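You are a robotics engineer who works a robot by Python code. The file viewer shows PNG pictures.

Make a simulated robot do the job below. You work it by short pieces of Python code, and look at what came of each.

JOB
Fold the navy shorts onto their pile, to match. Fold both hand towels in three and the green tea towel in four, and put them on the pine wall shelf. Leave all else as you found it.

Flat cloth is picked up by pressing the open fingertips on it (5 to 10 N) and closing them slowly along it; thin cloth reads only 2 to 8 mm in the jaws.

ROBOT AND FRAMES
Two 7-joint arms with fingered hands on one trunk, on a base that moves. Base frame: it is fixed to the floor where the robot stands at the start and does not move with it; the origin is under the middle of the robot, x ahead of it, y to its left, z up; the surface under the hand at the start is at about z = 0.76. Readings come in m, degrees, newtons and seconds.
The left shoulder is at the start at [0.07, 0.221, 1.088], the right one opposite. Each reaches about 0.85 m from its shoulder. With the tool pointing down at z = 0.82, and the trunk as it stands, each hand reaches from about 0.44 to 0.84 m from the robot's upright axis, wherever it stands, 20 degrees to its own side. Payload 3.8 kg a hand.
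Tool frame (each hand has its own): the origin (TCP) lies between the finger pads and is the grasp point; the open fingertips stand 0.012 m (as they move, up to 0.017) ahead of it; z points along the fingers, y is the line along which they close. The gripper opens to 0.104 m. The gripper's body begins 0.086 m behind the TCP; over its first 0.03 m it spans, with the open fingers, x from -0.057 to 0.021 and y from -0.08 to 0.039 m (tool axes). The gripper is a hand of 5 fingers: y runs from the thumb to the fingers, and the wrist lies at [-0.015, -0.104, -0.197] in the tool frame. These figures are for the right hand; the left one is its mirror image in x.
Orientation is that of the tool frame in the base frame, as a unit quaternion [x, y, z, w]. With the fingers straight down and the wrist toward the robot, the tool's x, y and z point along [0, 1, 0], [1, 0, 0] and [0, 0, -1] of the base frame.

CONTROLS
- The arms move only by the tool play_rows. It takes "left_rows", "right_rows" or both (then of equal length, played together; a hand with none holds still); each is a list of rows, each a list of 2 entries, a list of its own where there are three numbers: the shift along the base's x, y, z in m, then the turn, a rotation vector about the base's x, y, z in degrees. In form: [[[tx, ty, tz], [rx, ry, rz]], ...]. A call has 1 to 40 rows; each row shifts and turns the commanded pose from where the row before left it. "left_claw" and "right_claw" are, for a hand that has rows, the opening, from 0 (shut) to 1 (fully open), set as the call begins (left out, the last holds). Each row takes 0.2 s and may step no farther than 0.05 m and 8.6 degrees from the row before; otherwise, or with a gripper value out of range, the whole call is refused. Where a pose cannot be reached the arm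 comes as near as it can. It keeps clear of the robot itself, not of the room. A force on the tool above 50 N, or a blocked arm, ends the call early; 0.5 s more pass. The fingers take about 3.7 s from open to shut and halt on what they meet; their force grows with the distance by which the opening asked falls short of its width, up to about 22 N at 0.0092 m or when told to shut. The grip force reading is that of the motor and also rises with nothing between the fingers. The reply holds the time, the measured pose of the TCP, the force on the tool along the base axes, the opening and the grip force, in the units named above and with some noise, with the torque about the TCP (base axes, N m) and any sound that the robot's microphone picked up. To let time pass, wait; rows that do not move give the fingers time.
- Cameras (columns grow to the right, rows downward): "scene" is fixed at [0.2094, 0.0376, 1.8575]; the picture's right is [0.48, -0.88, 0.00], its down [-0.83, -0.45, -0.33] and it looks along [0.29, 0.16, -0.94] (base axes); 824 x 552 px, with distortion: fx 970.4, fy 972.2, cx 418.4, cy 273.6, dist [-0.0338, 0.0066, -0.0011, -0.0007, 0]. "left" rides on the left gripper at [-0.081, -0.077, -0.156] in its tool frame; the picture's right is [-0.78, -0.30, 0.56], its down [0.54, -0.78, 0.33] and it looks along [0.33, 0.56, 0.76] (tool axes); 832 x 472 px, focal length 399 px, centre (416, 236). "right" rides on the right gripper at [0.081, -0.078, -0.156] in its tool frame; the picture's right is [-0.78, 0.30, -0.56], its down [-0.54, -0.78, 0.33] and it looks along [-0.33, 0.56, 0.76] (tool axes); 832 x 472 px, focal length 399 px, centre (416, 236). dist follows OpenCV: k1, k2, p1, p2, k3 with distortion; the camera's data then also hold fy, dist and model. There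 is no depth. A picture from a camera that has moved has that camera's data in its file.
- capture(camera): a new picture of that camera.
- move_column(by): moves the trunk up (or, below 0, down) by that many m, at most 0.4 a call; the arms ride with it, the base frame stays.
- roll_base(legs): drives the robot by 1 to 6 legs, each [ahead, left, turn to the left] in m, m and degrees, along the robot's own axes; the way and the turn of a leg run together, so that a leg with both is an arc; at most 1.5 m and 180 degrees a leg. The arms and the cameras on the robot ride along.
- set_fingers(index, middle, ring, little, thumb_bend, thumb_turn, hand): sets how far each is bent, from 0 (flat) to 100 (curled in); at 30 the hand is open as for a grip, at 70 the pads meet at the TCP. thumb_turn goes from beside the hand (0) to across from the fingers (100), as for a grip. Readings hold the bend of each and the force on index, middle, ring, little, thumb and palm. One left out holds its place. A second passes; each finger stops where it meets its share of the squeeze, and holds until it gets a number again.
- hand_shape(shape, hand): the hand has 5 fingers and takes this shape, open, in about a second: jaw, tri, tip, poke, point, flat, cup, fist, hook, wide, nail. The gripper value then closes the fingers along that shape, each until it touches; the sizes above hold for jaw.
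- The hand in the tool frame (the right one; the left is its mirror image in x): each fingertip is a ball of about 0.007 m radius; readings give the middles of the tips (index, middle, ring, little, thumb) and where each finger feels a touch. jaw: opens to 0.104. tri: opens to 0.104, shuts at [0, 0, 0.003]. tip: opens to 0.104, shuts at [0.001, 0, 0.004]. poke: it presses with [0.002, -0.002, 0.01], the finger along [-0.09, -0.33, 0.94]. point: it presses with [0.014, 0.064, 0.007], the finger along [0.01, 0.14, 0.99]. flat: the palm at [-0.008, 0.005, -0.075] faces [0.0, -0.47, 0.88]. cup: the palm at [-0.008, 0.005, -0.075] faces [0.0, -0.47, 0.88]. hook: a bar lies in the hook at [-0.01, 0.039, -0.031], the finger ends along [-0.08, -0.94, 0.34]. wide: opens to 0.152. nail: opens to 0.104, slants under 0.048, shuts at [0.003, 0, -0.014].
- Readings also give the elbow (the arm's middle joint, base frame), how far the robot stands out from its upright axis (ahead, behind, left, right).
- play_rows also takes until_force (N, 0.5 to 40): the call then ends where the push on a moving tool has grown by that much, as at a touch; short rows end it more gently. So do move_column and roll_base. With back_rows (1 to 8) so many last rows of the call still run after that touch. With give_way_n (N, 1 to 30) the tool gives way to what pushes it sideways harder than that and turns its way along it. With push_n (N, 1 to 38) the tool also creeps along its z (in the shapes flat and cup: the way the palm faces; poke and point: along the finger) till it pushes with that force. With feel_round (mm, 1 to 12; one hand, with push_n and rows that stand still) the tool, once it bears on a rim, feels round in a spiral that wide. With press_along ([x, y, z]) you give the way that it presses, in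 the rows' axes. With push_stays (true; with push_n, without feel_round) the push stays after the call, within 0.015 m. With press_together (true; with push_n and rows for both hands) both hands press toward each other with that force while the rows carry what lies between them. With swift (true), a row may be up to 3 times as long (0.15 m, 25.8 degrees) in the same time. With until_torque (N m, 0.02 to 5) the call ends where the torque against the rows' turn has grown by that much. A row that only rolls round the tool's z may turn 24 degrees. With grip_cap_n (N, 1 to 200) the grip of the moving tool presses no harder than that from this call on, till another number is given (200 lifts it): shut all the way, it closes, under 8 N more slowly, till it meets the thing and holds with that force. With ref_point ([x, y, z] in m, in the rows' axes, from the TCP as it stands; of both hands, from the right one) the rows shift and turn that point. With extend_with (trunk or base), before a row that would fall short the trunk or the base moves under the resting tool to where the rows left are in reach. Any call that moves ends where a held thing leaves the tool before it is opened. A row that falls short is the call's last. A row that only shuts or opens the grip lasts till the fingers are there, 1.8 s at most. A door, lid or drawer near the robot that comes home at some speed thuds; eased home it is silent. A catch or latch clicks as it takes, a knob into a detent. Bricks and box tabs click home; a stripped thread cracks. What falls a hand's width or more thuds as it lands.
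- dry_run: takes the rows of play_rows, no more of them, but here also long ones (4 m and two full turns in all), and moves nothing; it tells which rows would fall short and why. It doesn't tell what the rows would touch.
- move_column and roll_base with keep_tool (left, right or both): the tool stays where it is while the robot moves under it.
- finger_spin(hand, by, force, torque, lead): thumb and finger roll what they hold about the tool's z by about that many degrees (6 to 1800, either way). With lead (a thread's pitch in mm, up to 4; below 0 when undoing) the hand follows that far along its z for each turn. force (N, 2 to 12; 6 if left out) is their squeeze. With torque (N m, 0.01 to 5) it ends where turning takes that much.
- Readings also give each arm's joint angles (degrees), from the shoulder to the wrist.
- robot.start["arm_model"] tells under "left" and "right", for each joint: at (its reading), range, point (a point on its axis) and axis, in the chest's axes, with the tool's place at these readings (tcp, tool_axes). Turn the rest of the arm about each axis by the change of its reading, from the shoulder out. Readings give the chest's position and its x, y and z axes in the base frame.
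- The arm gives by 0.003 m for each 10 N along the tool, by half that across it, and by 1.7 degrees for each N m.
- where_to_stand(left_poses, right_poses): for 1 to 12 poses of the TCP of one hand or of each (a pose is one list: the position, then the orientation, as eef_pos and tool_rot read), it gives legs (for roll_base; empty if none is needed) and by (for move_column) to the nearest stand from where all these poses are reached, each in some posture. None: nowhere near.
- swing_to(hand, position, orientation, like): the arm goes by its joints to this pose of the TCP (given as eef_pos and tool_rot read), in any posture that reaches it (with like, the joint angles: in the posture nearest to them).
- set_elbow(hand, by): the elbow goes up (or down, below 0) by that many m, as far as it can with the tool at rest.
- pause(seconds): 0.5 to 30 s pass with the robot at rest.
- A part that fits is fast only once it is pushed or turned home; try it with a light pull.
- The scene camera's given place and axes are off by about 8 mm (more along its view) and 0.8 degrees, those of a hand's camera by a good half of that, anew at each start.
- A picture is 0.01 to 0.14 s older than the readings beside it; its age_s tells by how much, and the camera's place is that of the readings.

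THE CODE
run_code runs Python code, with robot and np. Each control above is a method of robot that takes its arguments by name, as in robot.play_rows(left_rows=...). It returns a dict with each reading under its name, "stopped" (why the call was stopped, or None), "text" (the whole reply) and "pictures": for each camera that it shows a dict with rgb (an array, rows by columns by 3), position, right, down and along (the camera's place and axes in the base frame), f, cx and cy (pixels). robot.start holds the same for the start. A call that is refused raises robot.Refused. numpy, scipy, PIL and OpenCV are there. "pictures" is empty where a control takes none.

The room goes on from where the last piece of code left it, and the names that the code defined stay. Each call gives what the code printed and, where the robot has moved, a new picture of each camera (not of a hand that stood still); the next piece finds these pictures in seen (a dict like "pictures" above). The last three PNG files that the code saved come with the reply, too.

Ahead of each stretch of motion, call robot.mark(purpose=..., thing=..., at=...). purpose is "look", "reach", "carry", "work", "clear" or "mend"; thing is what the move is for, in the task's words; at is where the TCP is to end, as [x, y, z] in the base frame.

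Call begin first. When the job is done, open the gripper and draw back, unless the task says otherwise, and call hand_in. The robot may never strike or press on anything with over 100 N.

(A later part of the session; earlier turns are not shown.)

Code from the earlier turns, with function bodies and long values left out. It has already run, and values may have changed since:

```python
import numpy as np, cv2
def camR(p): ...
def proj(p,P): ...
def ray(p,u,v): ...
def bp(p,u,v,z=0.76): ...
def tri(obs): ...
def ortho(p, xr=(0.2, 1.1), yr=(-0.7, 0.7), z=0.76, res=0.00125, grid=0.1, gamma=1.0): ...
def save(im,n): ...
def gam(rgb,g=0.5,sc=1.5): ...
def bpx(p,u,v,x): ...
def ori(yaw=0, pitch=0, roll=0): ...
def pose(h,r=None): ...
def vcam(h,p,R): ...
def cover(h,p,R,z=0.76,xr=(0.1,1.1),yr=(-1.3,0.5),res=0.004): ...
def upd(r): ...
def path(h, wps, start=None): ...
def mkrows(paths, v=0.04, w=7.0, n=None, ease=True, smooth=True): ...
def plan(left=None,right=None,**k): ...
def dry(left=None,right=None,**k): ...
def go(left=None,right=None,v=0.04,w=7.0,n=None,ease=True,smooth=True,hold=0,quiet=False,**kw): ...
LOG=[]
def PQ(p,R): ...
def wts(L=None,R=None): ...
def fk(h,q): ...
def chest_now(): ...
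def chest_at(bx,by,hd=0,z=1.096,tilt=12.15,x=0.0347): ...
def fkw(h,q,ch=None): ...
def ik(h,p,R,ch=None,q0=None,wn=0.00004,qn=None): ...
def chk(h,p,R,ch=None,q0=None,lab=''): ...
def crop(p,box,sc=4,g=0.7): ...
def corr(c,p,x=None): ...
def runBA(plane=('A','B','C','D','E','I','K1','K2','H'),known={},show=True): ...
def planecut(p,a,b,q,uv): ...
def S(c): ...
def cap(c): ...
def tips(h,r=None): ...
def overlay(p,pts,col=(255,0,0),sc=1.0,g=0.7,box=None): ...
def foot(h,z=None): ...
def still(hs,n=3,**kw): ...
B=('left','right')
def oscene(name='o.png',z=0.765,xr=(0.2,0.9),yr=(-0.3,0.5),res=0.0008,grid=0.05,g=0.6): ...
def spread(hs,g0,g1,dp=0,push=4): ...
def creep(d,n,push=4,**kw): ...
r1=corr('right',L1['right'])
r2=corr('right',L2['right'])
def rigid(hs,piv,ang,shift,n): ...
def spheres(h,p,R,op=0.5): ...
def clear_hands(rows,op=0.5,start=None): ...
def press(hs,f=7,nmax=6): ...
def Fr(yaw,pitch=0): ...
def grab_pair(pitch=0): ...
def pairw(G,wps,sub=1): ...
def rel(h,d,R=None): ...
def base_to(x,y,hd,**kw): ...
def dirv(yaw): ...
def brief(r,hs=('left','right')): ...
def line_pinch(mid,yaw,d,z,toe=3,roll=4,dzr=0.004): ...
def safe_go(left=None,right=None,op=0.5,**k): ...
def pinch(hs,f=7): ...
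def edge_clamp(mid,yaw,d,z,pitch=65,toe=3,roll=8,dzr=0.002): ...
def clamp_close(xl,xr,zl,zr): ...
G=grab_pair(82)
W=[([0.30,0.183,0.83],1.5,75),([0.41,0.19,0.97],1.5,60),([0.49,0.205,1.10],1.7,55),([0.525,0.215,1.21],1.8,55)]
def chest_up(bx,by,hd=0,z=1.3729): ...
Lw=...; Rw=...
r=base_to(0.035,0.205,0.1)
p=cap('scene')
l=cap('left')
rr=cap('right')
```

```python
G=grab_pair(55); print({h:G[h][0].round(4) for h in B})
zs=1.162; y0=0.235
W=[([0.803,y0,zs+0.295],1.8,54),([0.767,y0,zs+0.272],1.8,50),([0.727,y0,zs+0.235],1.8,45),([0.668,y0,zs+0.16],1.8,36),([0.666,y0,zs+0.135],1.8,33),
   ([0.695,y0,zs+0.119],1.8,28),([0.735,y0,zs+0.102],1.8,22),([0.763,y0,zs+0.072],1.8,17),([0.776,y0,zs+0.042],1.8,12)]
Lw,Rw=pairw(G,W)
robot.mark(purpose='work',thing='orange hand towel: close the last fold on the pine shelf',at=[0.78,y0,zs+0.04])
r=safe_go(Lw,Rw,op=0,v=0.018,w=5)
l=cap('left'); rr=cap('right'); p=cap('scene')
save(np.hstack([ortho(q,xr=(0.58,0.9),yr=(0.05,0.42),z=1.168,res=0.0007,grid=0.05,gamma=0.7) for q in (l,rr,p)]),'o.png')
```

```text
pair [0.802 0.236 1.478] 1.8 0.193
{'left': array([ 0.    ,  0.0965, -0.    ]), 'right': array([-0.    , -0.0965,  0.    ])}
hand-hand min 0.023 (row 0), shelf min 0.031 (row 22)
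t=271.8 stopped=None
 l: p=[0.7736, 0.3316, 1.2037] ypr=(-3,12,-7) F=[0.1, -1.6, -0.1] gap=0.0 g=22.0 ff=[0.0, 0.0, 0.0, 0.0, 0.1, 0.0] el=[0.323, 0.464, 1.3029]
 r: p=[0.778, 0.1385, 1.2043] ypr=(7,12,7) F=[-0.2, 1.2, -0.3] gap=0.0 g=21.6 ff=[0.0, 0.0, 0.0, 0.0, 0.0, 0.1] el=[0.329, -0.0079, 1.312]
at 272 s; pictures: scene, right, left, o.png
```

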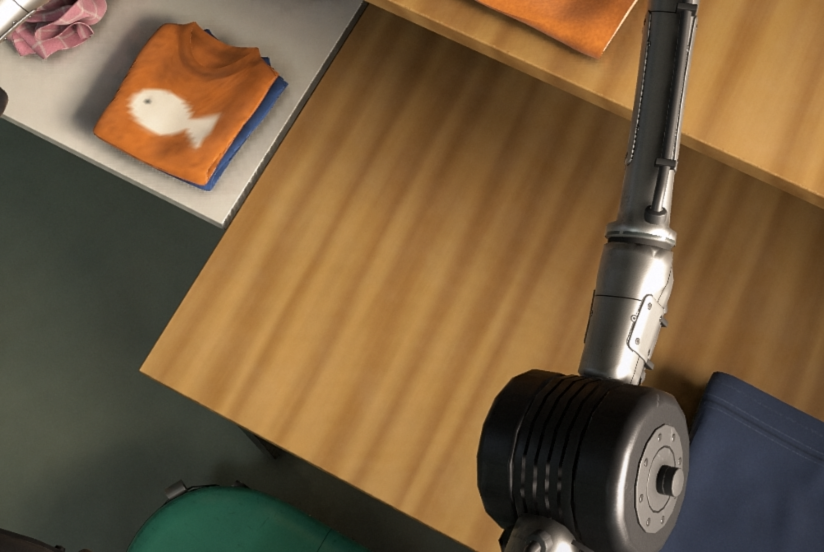

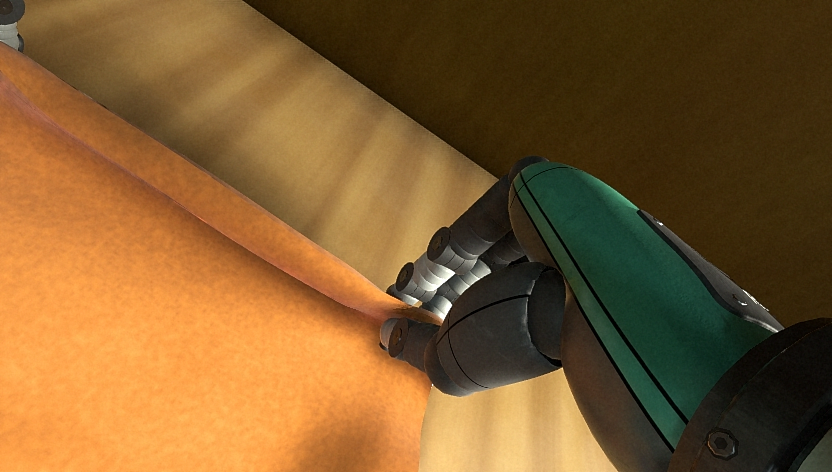

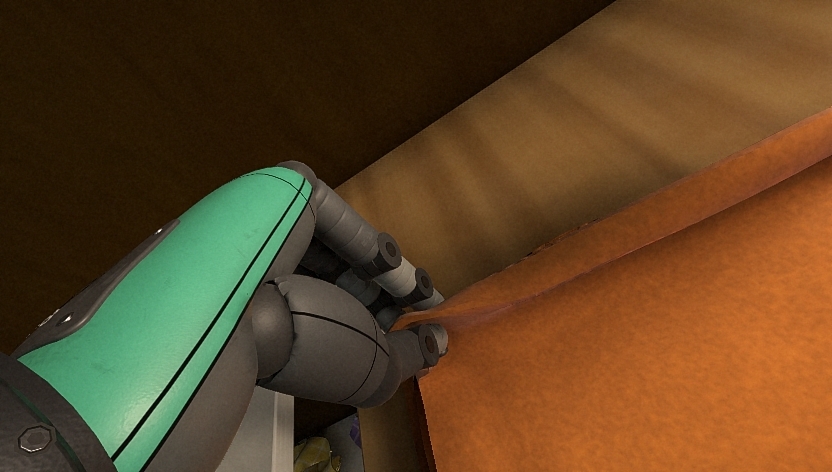

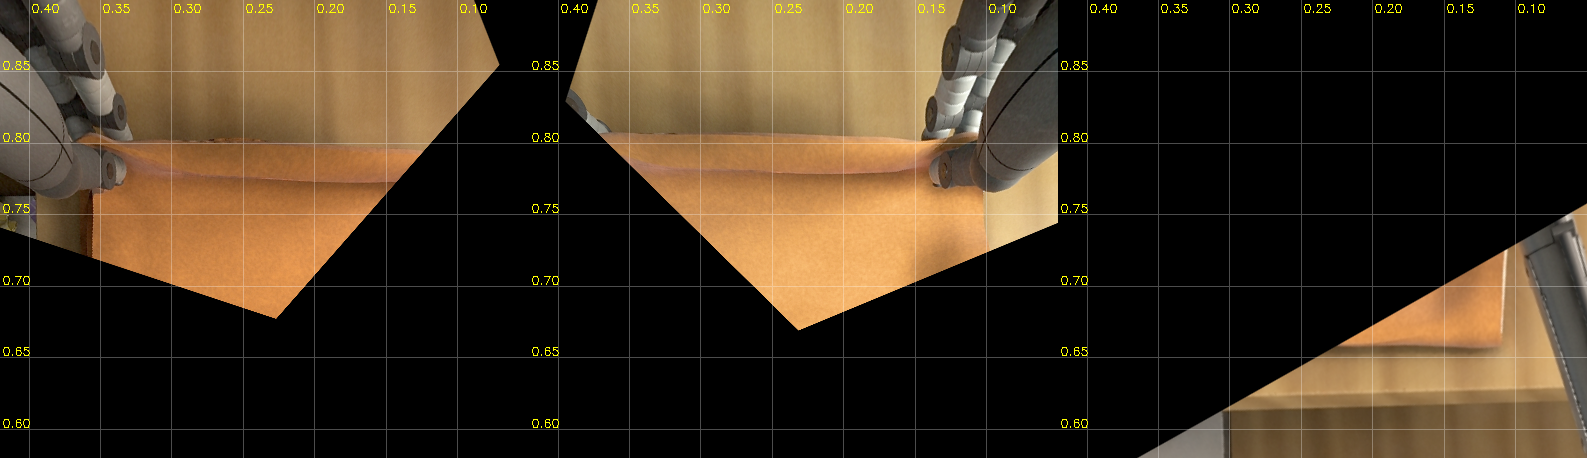

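```python
Lw,Rw=pairw(G,[([0.778,0.237,zs+0.029],1.8,7)])
r=safe_go(Lw,Rw,op=0,v=0.008,w=3,quiet=True)
robot.mark(purpose='clear',thing='orange hand towel: let go on the shelf',at=[0.68,0.237,1.33])
r=still(B,4,left_claw=0.3,right_claw=0.3)
Lw,Rw=pairw(G,[([0.781,0.237,zs+0.07],1.8,9),([0.755,0.237,zs+0.11],1.8,12),([0.70,0.237,zs+0.13],1.8,12,0.02)])
r=safe_go(Lw,Rw,op=0.4,v=0.025,left_claw=0.45,right_claw=0.45)
l=cap('left'); rr=cap('right'); p=cap('scene')
save(np.hstack([ortho(q,xr=(0.58,0.9),yr=(0.05,0.42),z=1.172,res=0.0007,grid=0.05,gamma=0.7) for q in (l,rr,p)]),'o.png')
```

```text
hand-hand min 0.023 (row 2), shelf min 0.017 (row 2)
t=274.8 stopped=None
 l: p=[0.7744, 0.3338, 1.1907] ypr=(-2,7,-7) F=[-0.6, -0.4, -0.4] gap=0.0309 g=0.1 ff=[0.0, 0.0, 0.0, 0.0, 0.0, 0.1] el=[0.3301, 0.4429, 1.3248]
 r: p=[0.7795, 0.1404, 1.1915] ypr=(6,7,8) F=[-0.2, -0.7, 0.0] gap=0.0296 g=0.1 ff=[0.0, 0.0, 0.0, 0.1, 0.1, 0.0] el=[0.3311, 0.0369, 1.379]
hand-hand min 0.023 (row 2), shelf min 0.031 (row 0)
t=277.3 stopped=None
 l: p=[0.6965, 0.3433, 1.2926] ypr=(-3,12,-7) F=[-0.3, -0.3, 0.2] gap=0.0458 g=0.1 ff=[0.0, 0.1, 0.0, 0.0, 0.1, 0.0] el=[0.3071, 0.52, 1.292]
 r: p=[0.7035, 0.1306, 1.2919] ypr=(6,12,7) F=[0.0, -0.5, -0.4] gap=0.0455 g=0.0 ff=[0.1, 0.0, 0.0, 0.0, 0.1, 0.0] el=[0.32, -0.06, 1.2891]
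at 277 s; pictures: scene, right, left, o.png
```

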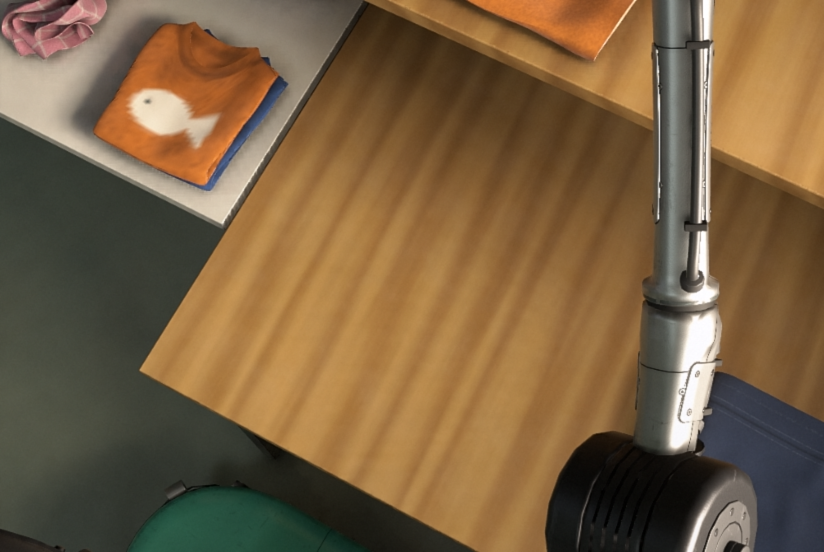

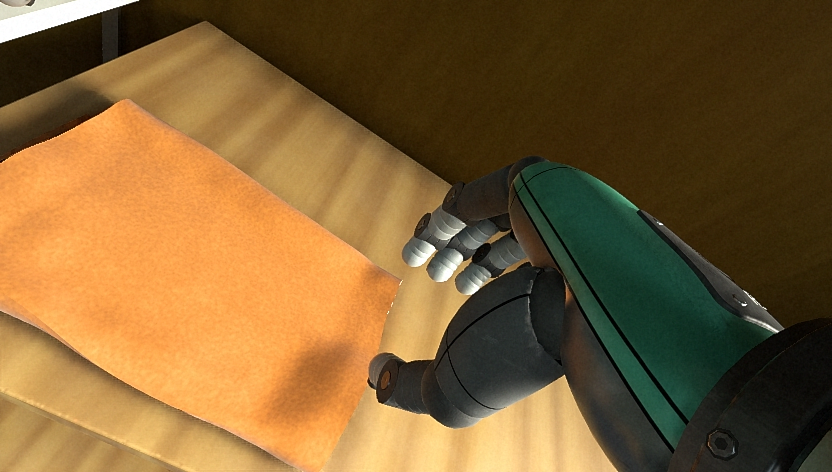

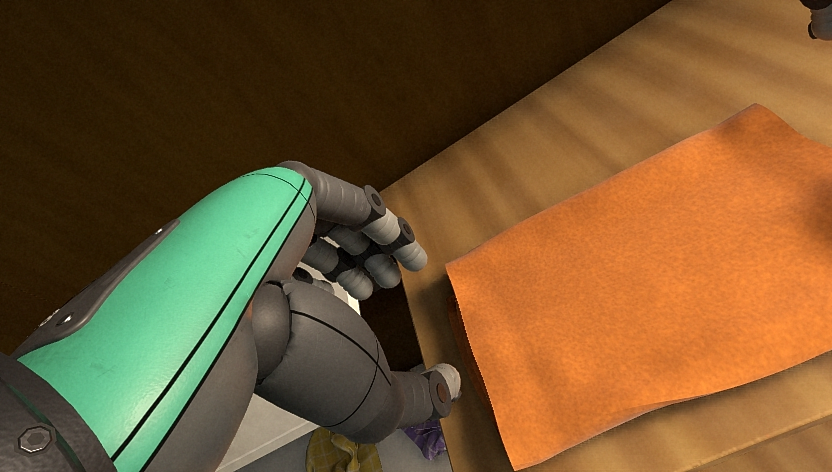

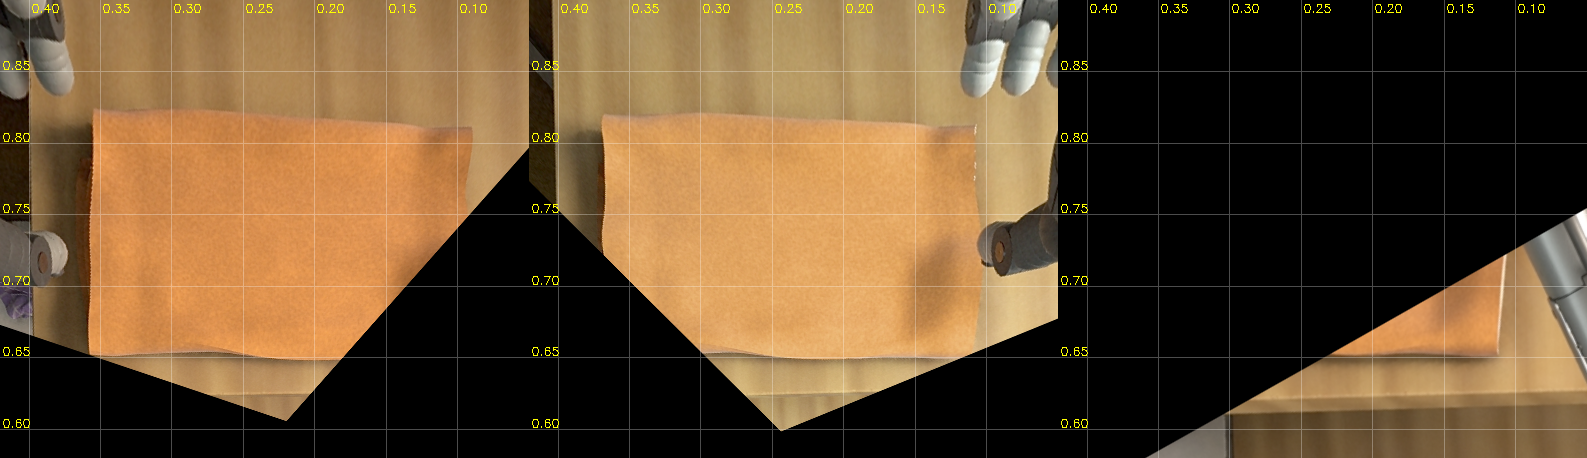

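```python
print(tri([(l,447,264),(rr,127,99)]),tri([(l,757,104),(rr,401,281)]))
save(np.vstack([crop(l,(420,240,720,472),3,0.6)[:690,:900],crop(rr,(130,240,430,472),3,1.0)[:690,:900]]),'c.png')
save(np.vstack([gam(r1['rgb'],0.7,1),gam(r2['rgb'],0.7,1)]),'h.png')
save(np.hstack([ortho(q,xr=(0.25,1.0),yr=(-0.85,-0.3),z=0.775,res=0.0009,grid=0.05,gamma=0.7) for q in (r1,r2)]),'o.png')
print(r1['position'],r2['position'])
```

```text
(array([0.78829176, 0.34246612, 1.20905533]), [array([0.9, 1.5]), array([ 1.2, -1.6])]) (array([0.77553113, 0.11954909, 1.21331297]), [array([-0.4, -0.7]), array([-0.4,  0.6])])
[ 0.39217084 -0.14180577  1.19207945] [0.14497182 0.00669422 1.19317768]
at 277 s; pictures: c.png, h.png, o.png
```

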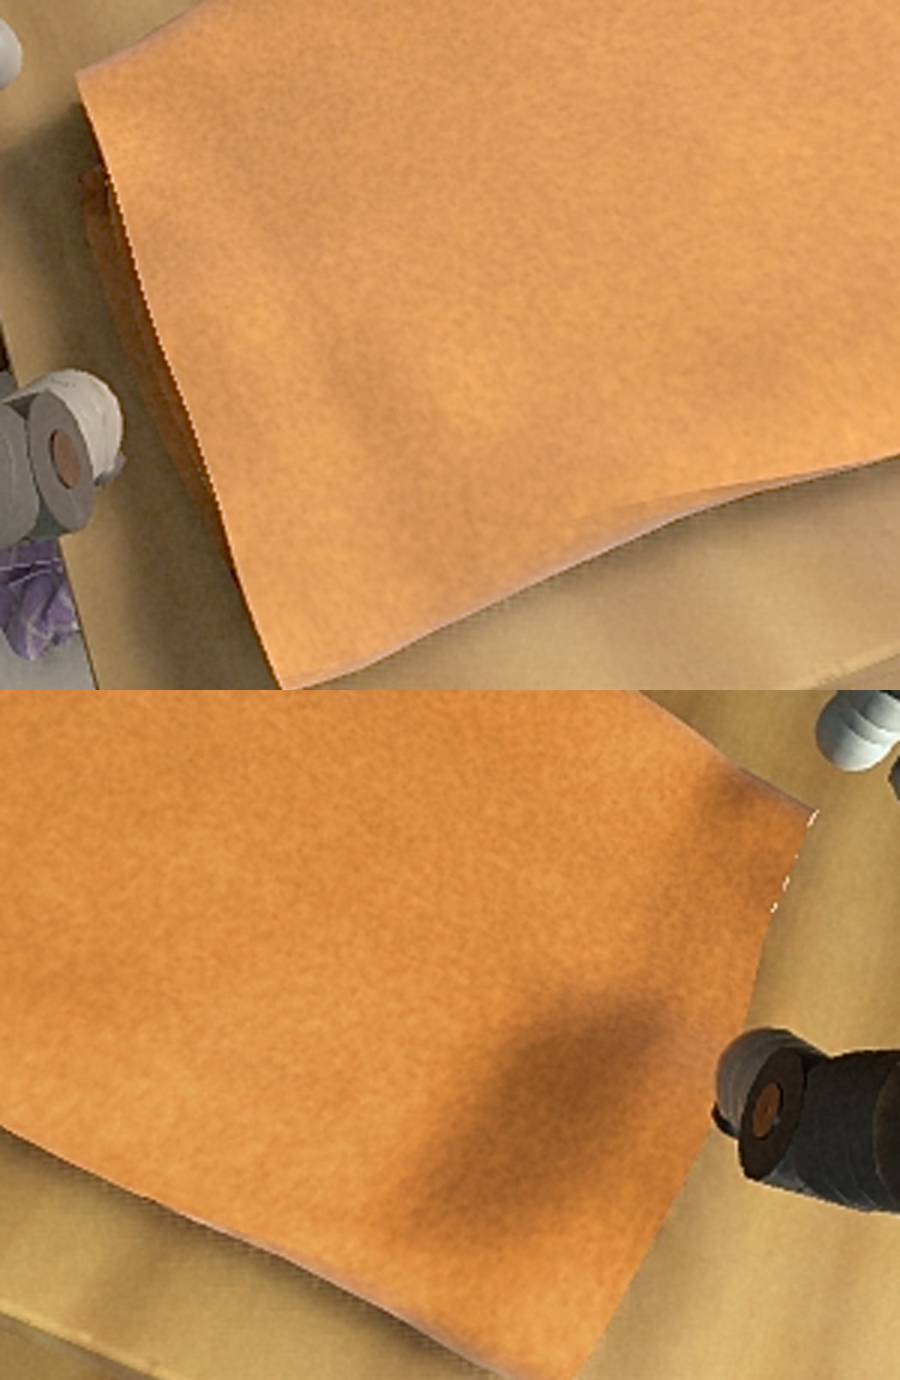

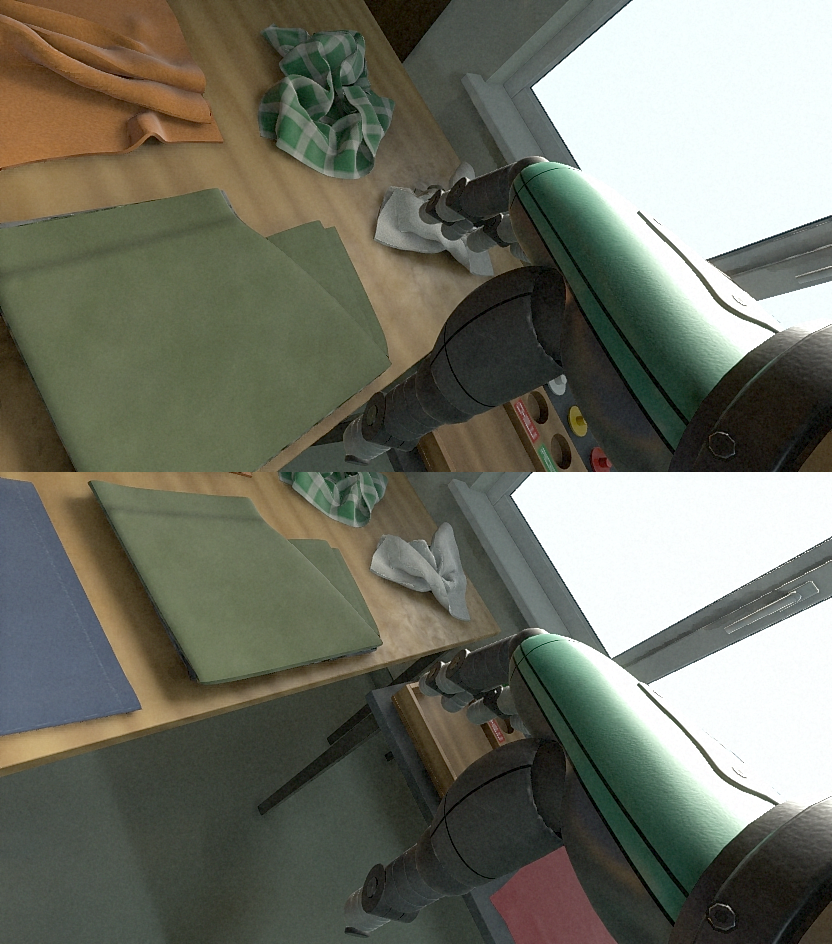

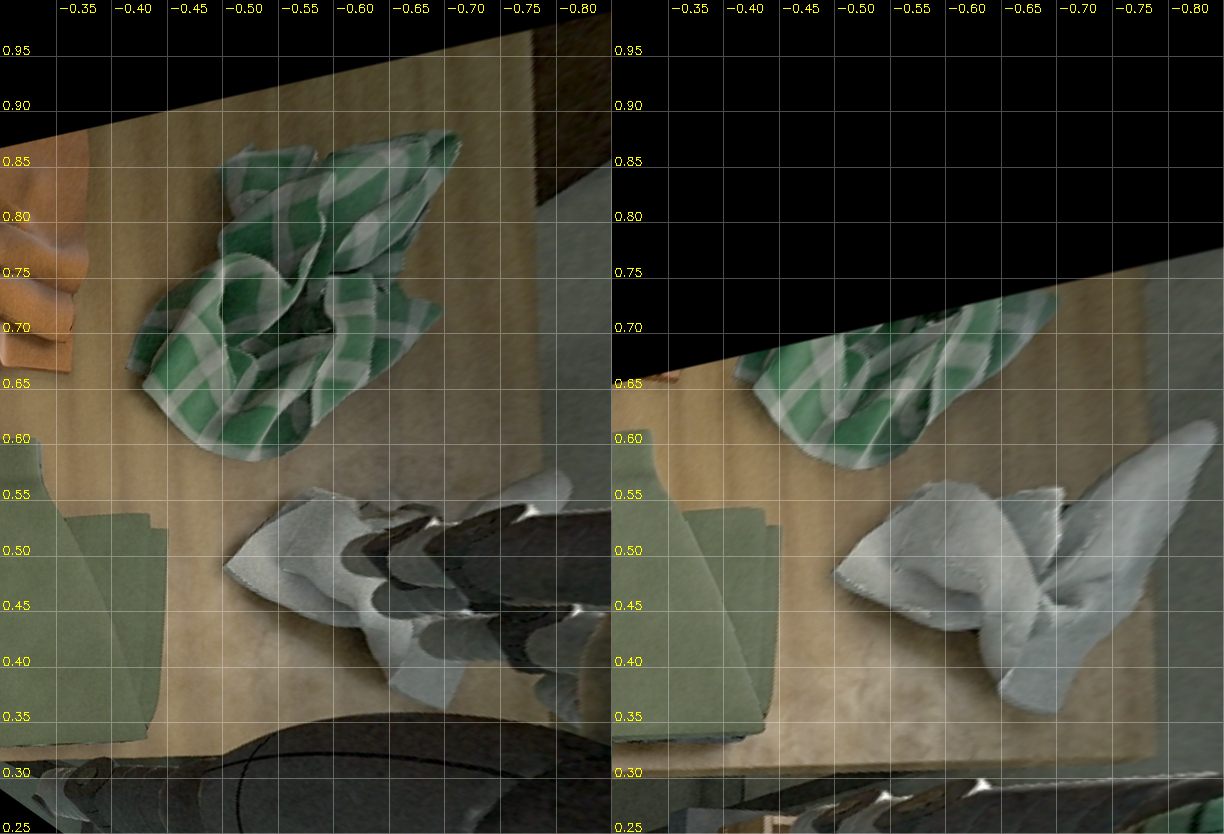

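```python
robot.mark(purpose='reach',thing='grey hand towel, free corner',at=[0.47,-0.47,0.92])
r=base_to(-0.12,-0.03,0)
print([tips(h)[:,0].max() for h in B])
r=upd(robot.move_column(by=-0.27)); brief(r); print(r['chest position'],r['chest axes'],r['trunk travel left (down, up)'])
chk('right',[0.45,-0.46,0.93],ori(-50,5,0)); chk('right',[0.49,-0.54,0.775],ori(-60,0,0)); chk('right',[0.49,-0.54,0.775],ori(-90,0,0))
```

```text
t=280.4 stopped=None
 l: p=[0.5458, 0.0983, 1.2923] ypr=(-3,12,-7) F=[-0.1, 0.0, 0.2] gap=0.0458 g=0.0 ff=[0.1, 0.0, 0.0, 0.0, 0.0, 0.0] el=[0.157, 0.277, 1.2921]
 r: p=[0.5515, -0.114, 1.2917] ypr=(6,12,7) F=[-0.2, -0.5, -0.4] gap=0.0455 g=0.0 ff=[0.0, 0.0, 0.0, 0.0, 0.0, 0.0] el=[0.166, -0.302, 1.2892]
base [-0.1214, -0.0342, -0.3] [0.73, 0.36, 0.39, 0.34]
[np.float64(0.578434275176658), np.float64(0.585212014785584)]
t=284.3 stopped=None
 l: p=[0.5443, 0.0991, 1.0254] ypr=(-3,12,-7) F=[0.0, 0.1, -0.3] gap=0.0458 g=0.0 ff=[0.0, 0.0, 0.1, 0.1, 0.1, 0.0] el=[0.2031, 0.2611, 0.961]
 r: p=[0.5506, -0.1136, 1.0241] ypr=(6,12,7) F=[0.2, -0.7, -0.8] gap=0.0455 g=0.1 ff=[0.0, 0.0, 0.0, 0.1, 0.1, 0.1] el=[0.2099, -0.286, 0.9599]
[-0.0908, -0.0346, 1.0974] [[0.9781, -0.0019, -0.208], [0.0019, 1.0, 0.0], [0.208, -0.0004, 0.9781]] [-0.173, 0.283]
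 r [ 0.45 -0.46  0.93] err 0.000 0.0 q [ 62  63 -36 104  35 -98  69] el [ 0.08 -0.51  1.01] wr [ 0.36 -0.38  1.12]
 r [ 0.49  -0.54   0.775] err 0.000 0.0 q [ 47  41 -16  74  12 -84  59] el [ 0.1  -0.44  0.92] wr [ 0.42 -0.46  0.97]
 r [ 0.49  -0.54   0.775] err 0.000 0.0 q [ 59  34 -22  59   2 -97  83] el [ 0.15 -0.41  0.94] wr [ 0.47 -0.44  0.97]
at 284 s; pictures: scene, right, left
```

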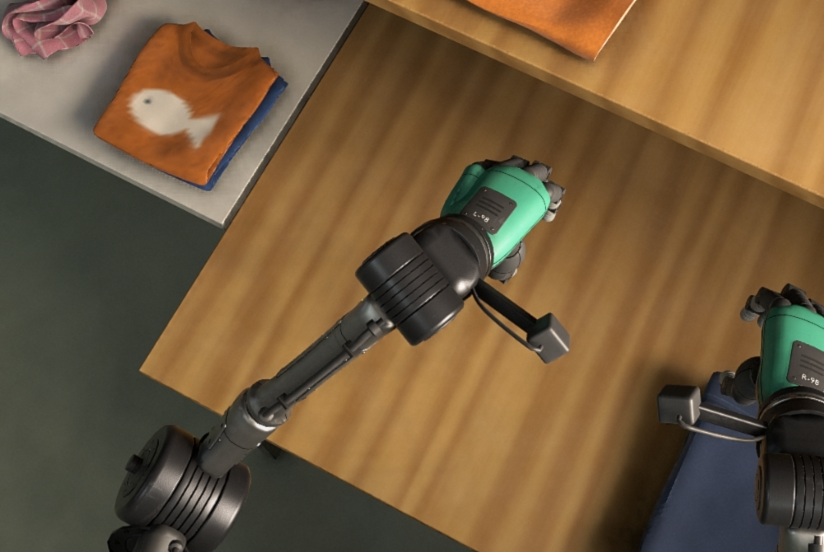

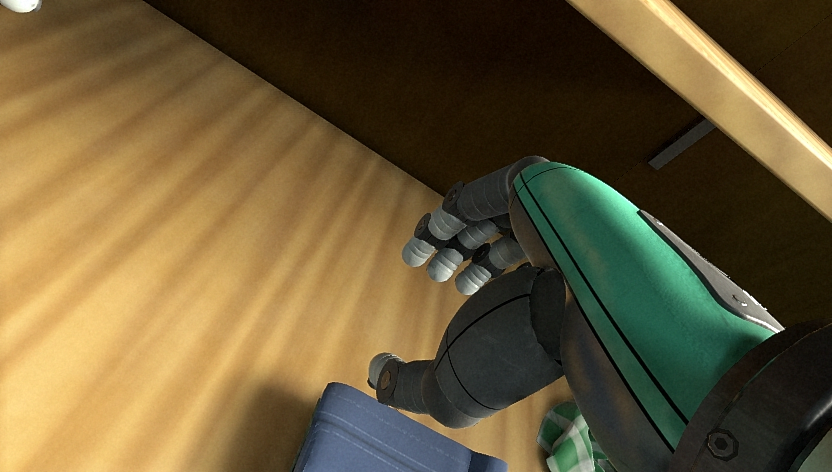

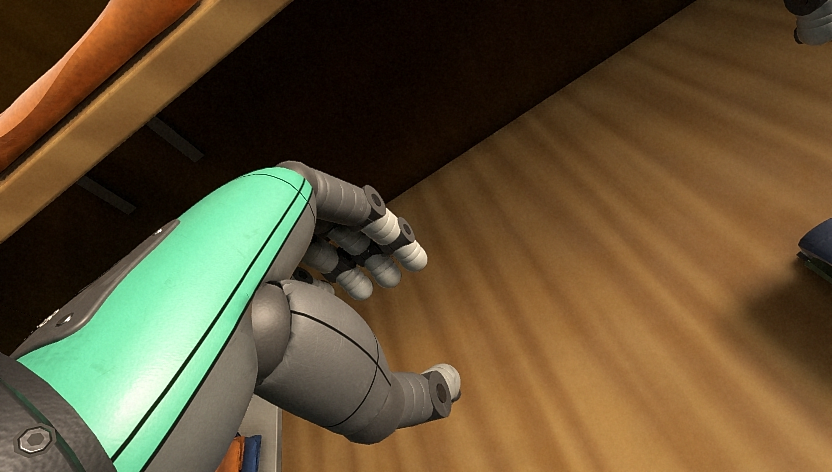

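```python
r=safe_go(right=[([0.53,-0.29,0.93],ori(-22,6,3))],op=0.5,v=0.04)
ra=cap('right'); save(gam(ra['rgb'],0.6,1.5),'h.png')
```

```text
hand-hand min 0.055 (row 0), shelf min 0.050 (row 0)
t=286.2 stopped=None
 r: p=[0.5314, -0.2908, 0.9276] ypr=(-22,6,3) F=[0.1, -0.4, -0.4] gap=0.0455 g=0.0 ff=[0.0, 0.1, 0.0, 0.0, 0.1, 0.0] el=[0.1599, -0.3691, 0.92]
at 286 s; pictures: scene, right, h.png
```

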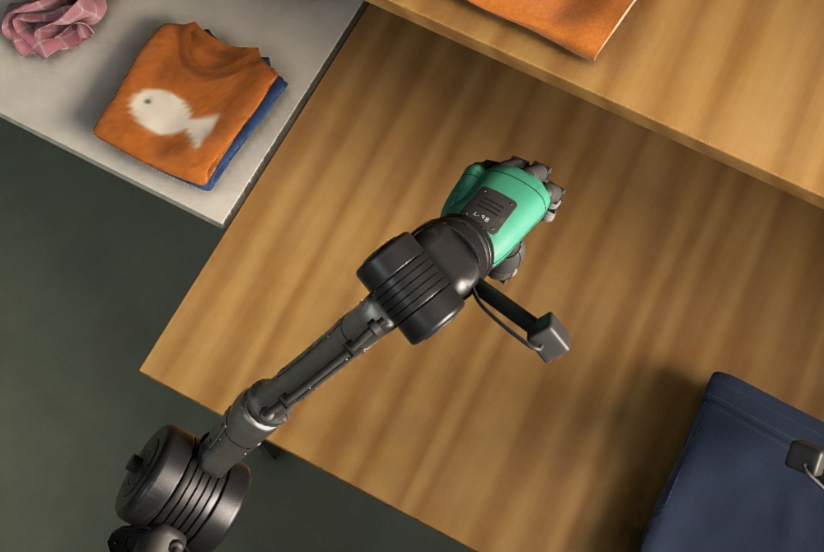

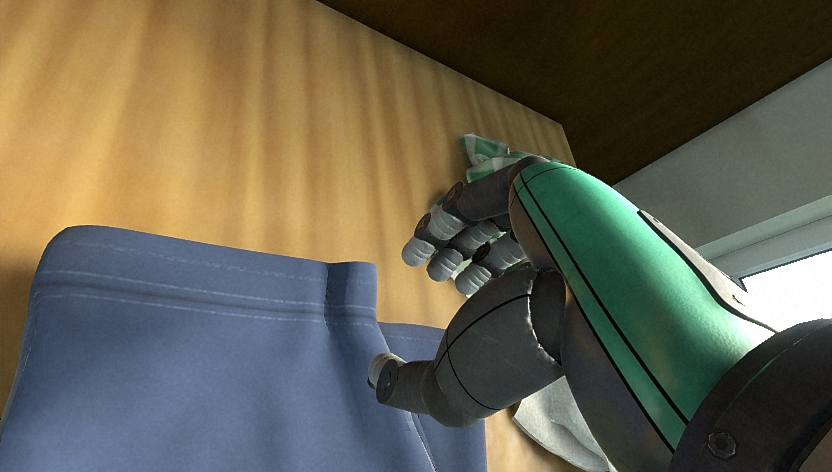

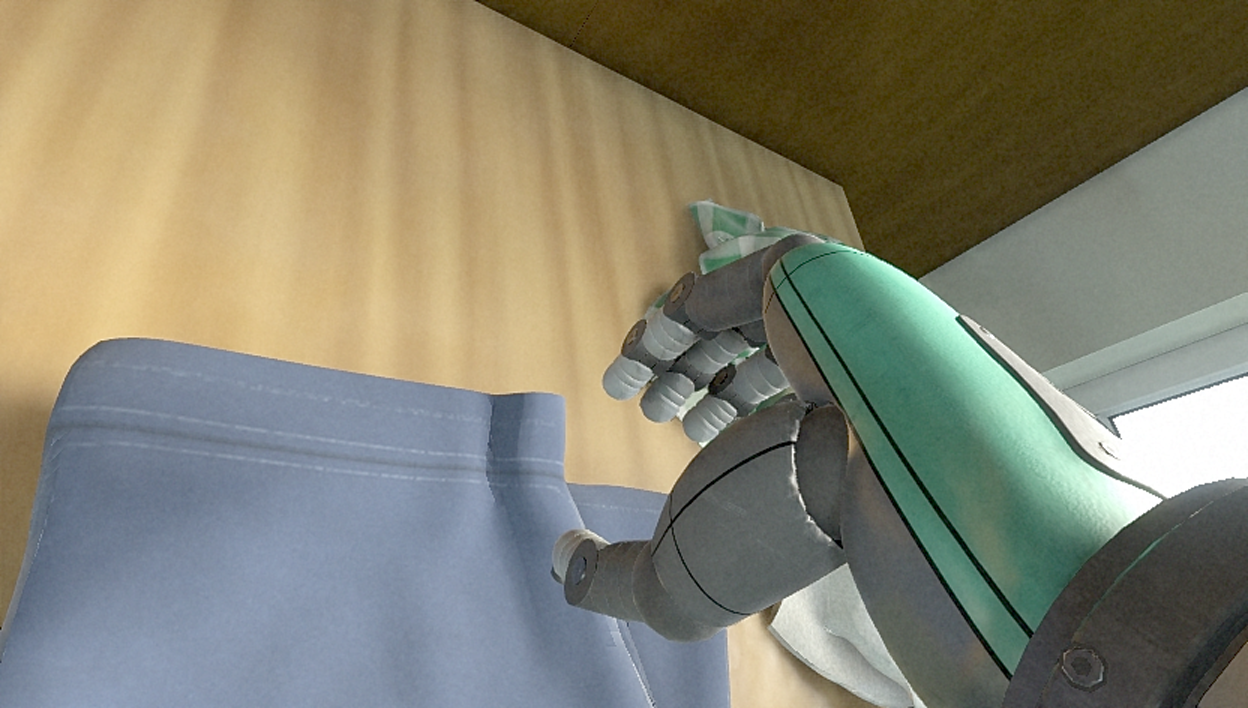

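```python
q=LOG[39][1]; q2=LOG[41][1]
save(np.vstack([gam(q['rgb'],0.6,1),gam(q2['rgb'],0.6,1)]),'h.png')
save(crop(ra,(290,230,490,430),4,0.6),'c.png')
for z in (0.81,0.82,0.83): print(z,[bp(ra,u,v,z).round(3) for u,v in((328,262),(352,262),(376,265),(376,320),(325,320))])
```

```text
0.81 [array([ 0.601, -0.292,  0.81 ]), array([ 0.605, -0.312,  0.81 ]), array([ 0.606, -0.334,  0.81 ]), array([ 0.559, -0.332,  0.81 ]), array([ 0.556, -0.291,  0.81 ])]
0.82 [array([ 0.597, -0.288,  0.82 ]), array([ 0.6  , -0.307,  0.82 ]), array([ 0.601, -0.328,  0.82 ]), array([ 0.556, -0.327,  0.82 ]), array([ 0.553, -0.287,  0.82 ])]
0.83 [array([ 0.592, -0.284,  0.83 ]), array([ 0.595, -0.303,  0.83 ]), array([ 0.596, -0.323,  0.83 ]), array([ 0.553, -0.321,  0.83 ]), array([ 0.549, -0.283,  0.83 ])]
at 286 s; pictures: h.png, c.png
```

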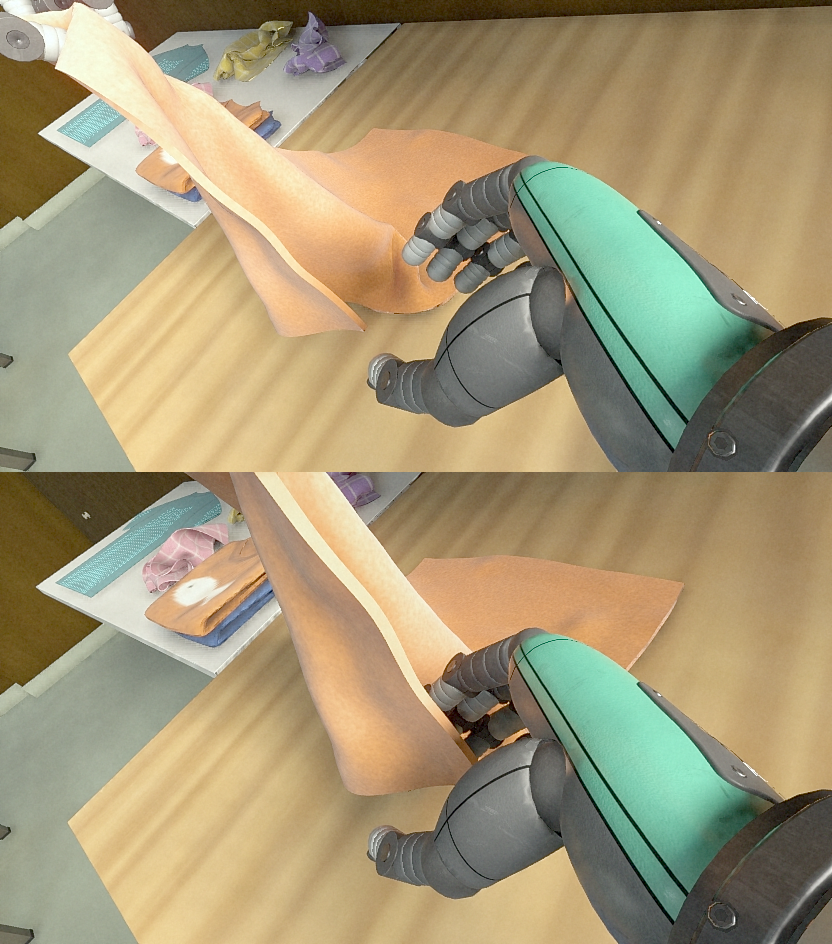

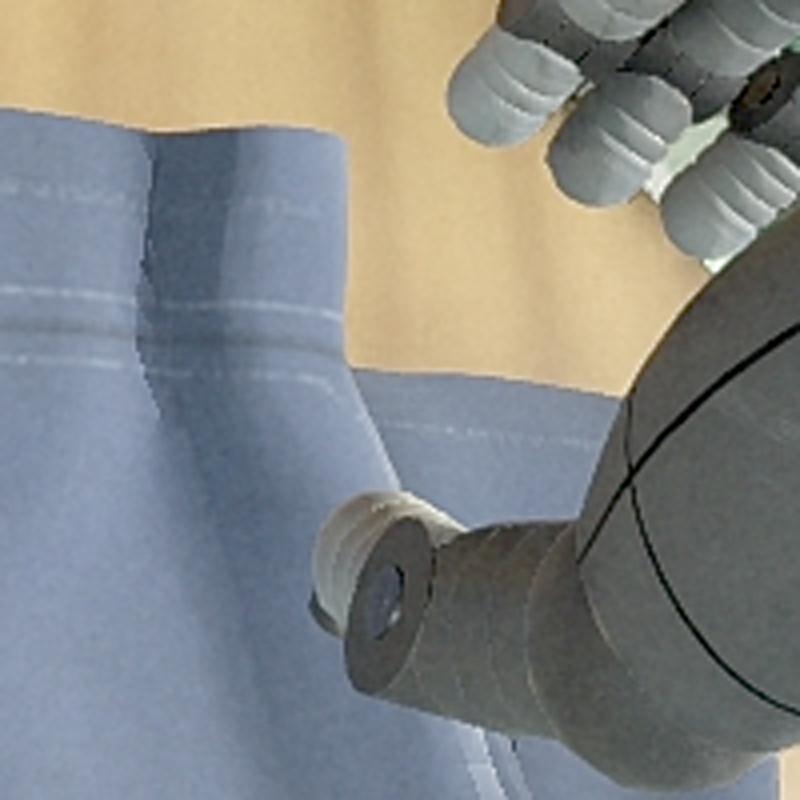

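```python
Rp=ori(-75,-4,0)
robot.mark(purpose='work',thing='navy shorts: pat the waistband corner flat',at=[0.58,-0.285,0.82])
r=safe_go(right=[([0.565,-0.275,0.885],ori(-55,0,0)),([0.578,-0.272,0.853],Rp)],op=0.45,v=0.03)
print(tips('right'))
rows=[[[0.0008,-0.003,-0.005],[0,0,0]]]*5+[[[0,0,-0.004],[0,0,0]]]*5
r=upd(robot.play_rows(right_rows=rows,until_force=4)); brief(r,['right']); print(tips('right'))
```

```text
hand-hand min 0.171 (row 5), shelf min 0.052 (row 0)
t=288.5 stopped=None
 r: p=[0.5778, -0.2712, 0.8526] ypr=(-75,-4,-0) F=[-0.1, -0.1, 0.0] gap=0.0455 g=0.0 ff=[0.0, 0.0, 0.0, 0.1, 0.1, 0.0] el=[0.2251, -0.258, 0.991]
[[ 0.59116567 -0.2984143   0.84669824]
 [ 0.57524625 -0.30389326  0.84700364]
 [ 0.55875389 -0.30874794  0.84946821]
 [ 0.54500471 -0.31434881  0.86254683]
 [ 0.56992992 -0.24146123  0.85132433]]
t=291.4 stopped=stopped in row 10 (right hand): the force on the tool changed by as much as was asked; the commanded pose now lies on the row's line, as far along as the tool got
 r: p=[0.5815, -0.2868, 0.8158] ypr=(-75,-4,-0) F=[0.2, -0.7, 2.3] gap=0.0455 g=0.1 ff=[0.1, 0.1, 0.0, 0.0, 0.1, 0.0] el=[0.2221, -0.2618, 0.982]
[[ 0.59492188 -0.31399914  0.80995618]
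 [ 0.57832507 -0.31813196  0.8101699 ]
 [ 0.56418335 -0.32473342  0.81367882]
 [ 0.5487875  -0.3299945   0.82582086]
 [ 0.57357106 -0.25707955  0.81446325]]
at 291 s; pictures: scene, right
```

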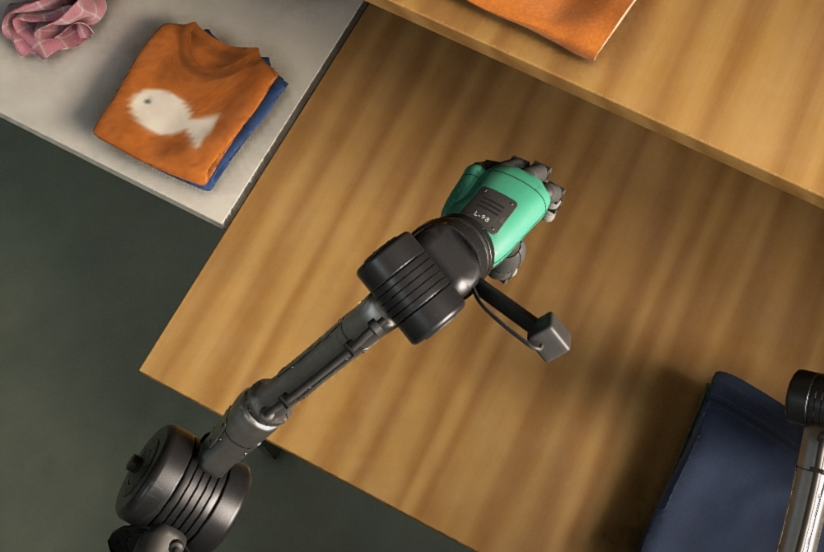

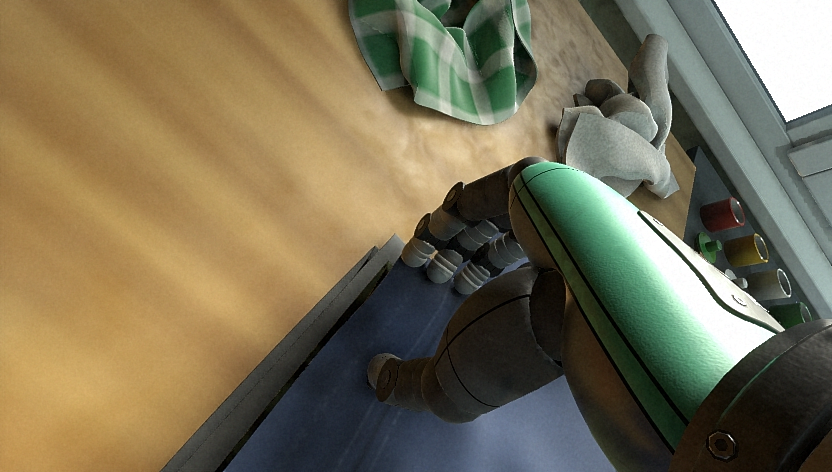

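```python
rb=cap('right')
robot.mark(purpose='reach',thing='grey hand towel, free corner',at=[0.45,-0.50,0.90])
r=safe_go(right=[([0.578,-0.288,0.85],Rp),([0.53,-0.36,0.90],ori(-75,-4,0))],op=0.6,v=0.035,right_claw=0.62)
rc=cap('right')
save(np.vstack([gam(rb['rgb'],0.6,1),gam(rc['rgb'],0.6,1)]),'h.png')
```

```text
hand-hand min 0.197 (row 1), shelf min 0.050 (row 0)
t=292.9 stopped=None
 r: p=[0.53, -0.3597, 0.899] ypr=(-75,-4,0) F=[0.1, -0.3, -0.5] gap=0.0647 g=0.0 ff=[0.0, 0.0, 0.0, 0.1, 0.0, 0.1] el=[0.2011, -0.3249, 0.9559]
at 293 s; pictures: scene, right, h.png
```

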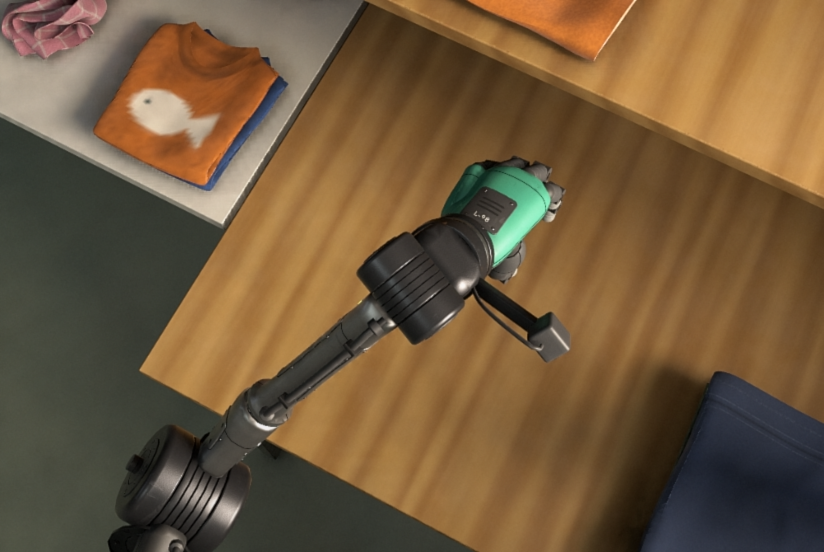

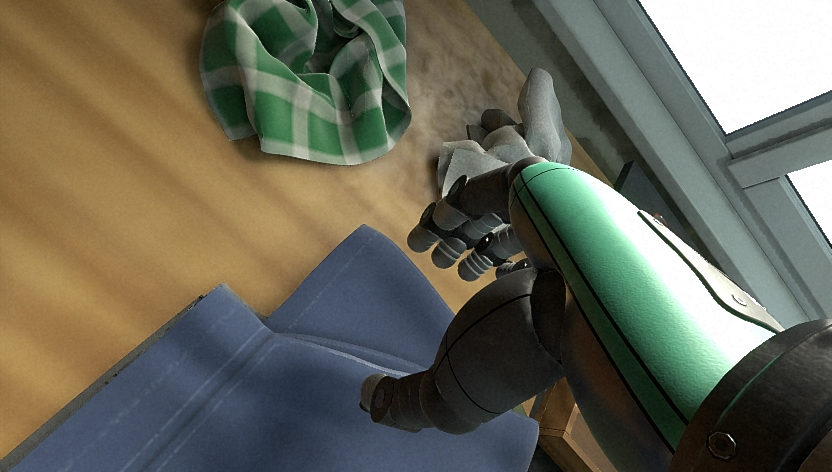

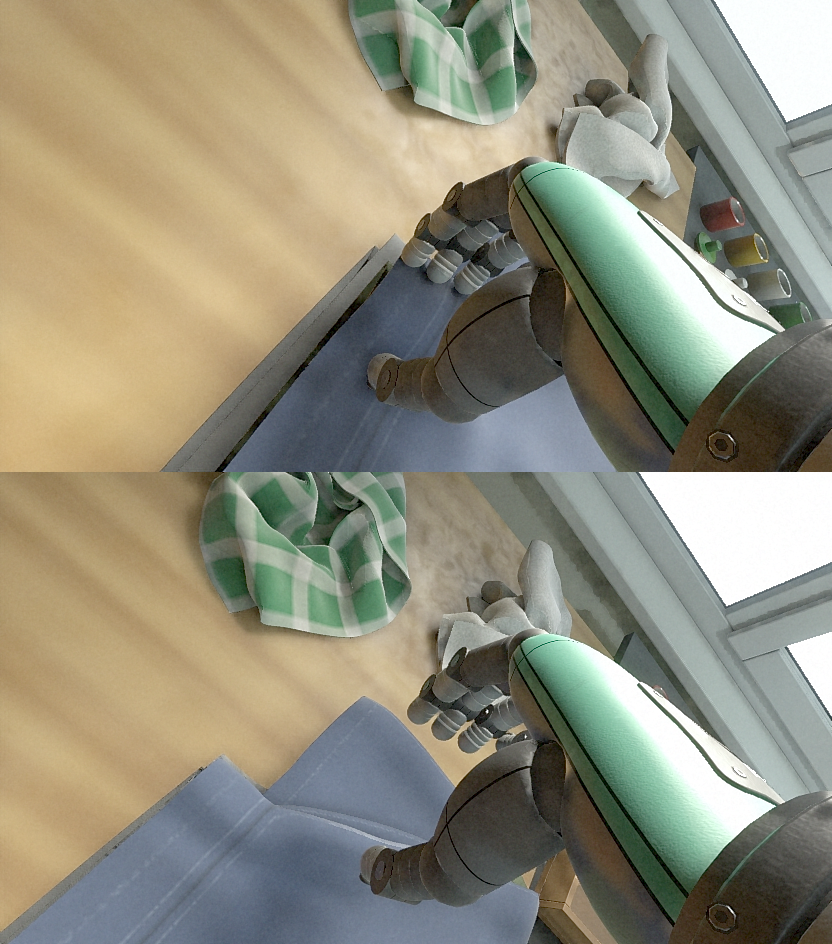

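```python
def st(im,lo=1,hi=99.5):
    a=im.astype(float); l_,h_=np.percentile(a,lo),np.percentile(a,hi); return np.clip((a-l_)/(h_-l_)*255,0,255).astype(np.uint8)
def zoom(p,box,sc,g=0.7,step=20):
    im=st(crop(p,box,sc,g)).copy(); x0,y0,x1,y1=box
    for u in range((x0//step+1)*step,x1,step): cv2.line(im,(int((u-x0+.5)*sc),0),(int((u-x0+.5)*sc),8),(255,255,0),1); cv2.putText(im,str(u),(int((u-x0)*sc)-10,20),0,0.4,(255,255,0),1)
    for v in range((y0//step+1)*step,y1,step): cv2.line(im,(0,int((v-y0+.5)*sc)),(8,int((v-y0+.5)*sc)),(255,255,0),1); cv2.putText(im,str(v),(10,int((v-y0)*sc)+5),0,0.4,(255,255,0),1)
    return im
save(np.hstack([zoom(rb,(535,25,705,215),4.5),zoom(r2,(345,0,515,190),4.5)]),'c.png')
save(np.hstack([zoom(rc,(420,50,590,220),4.5),zoom(r1,(355,130,525,300),4.5)]),'d.png')
```

```text
at 293 s; pictures: c.png, d.png
```

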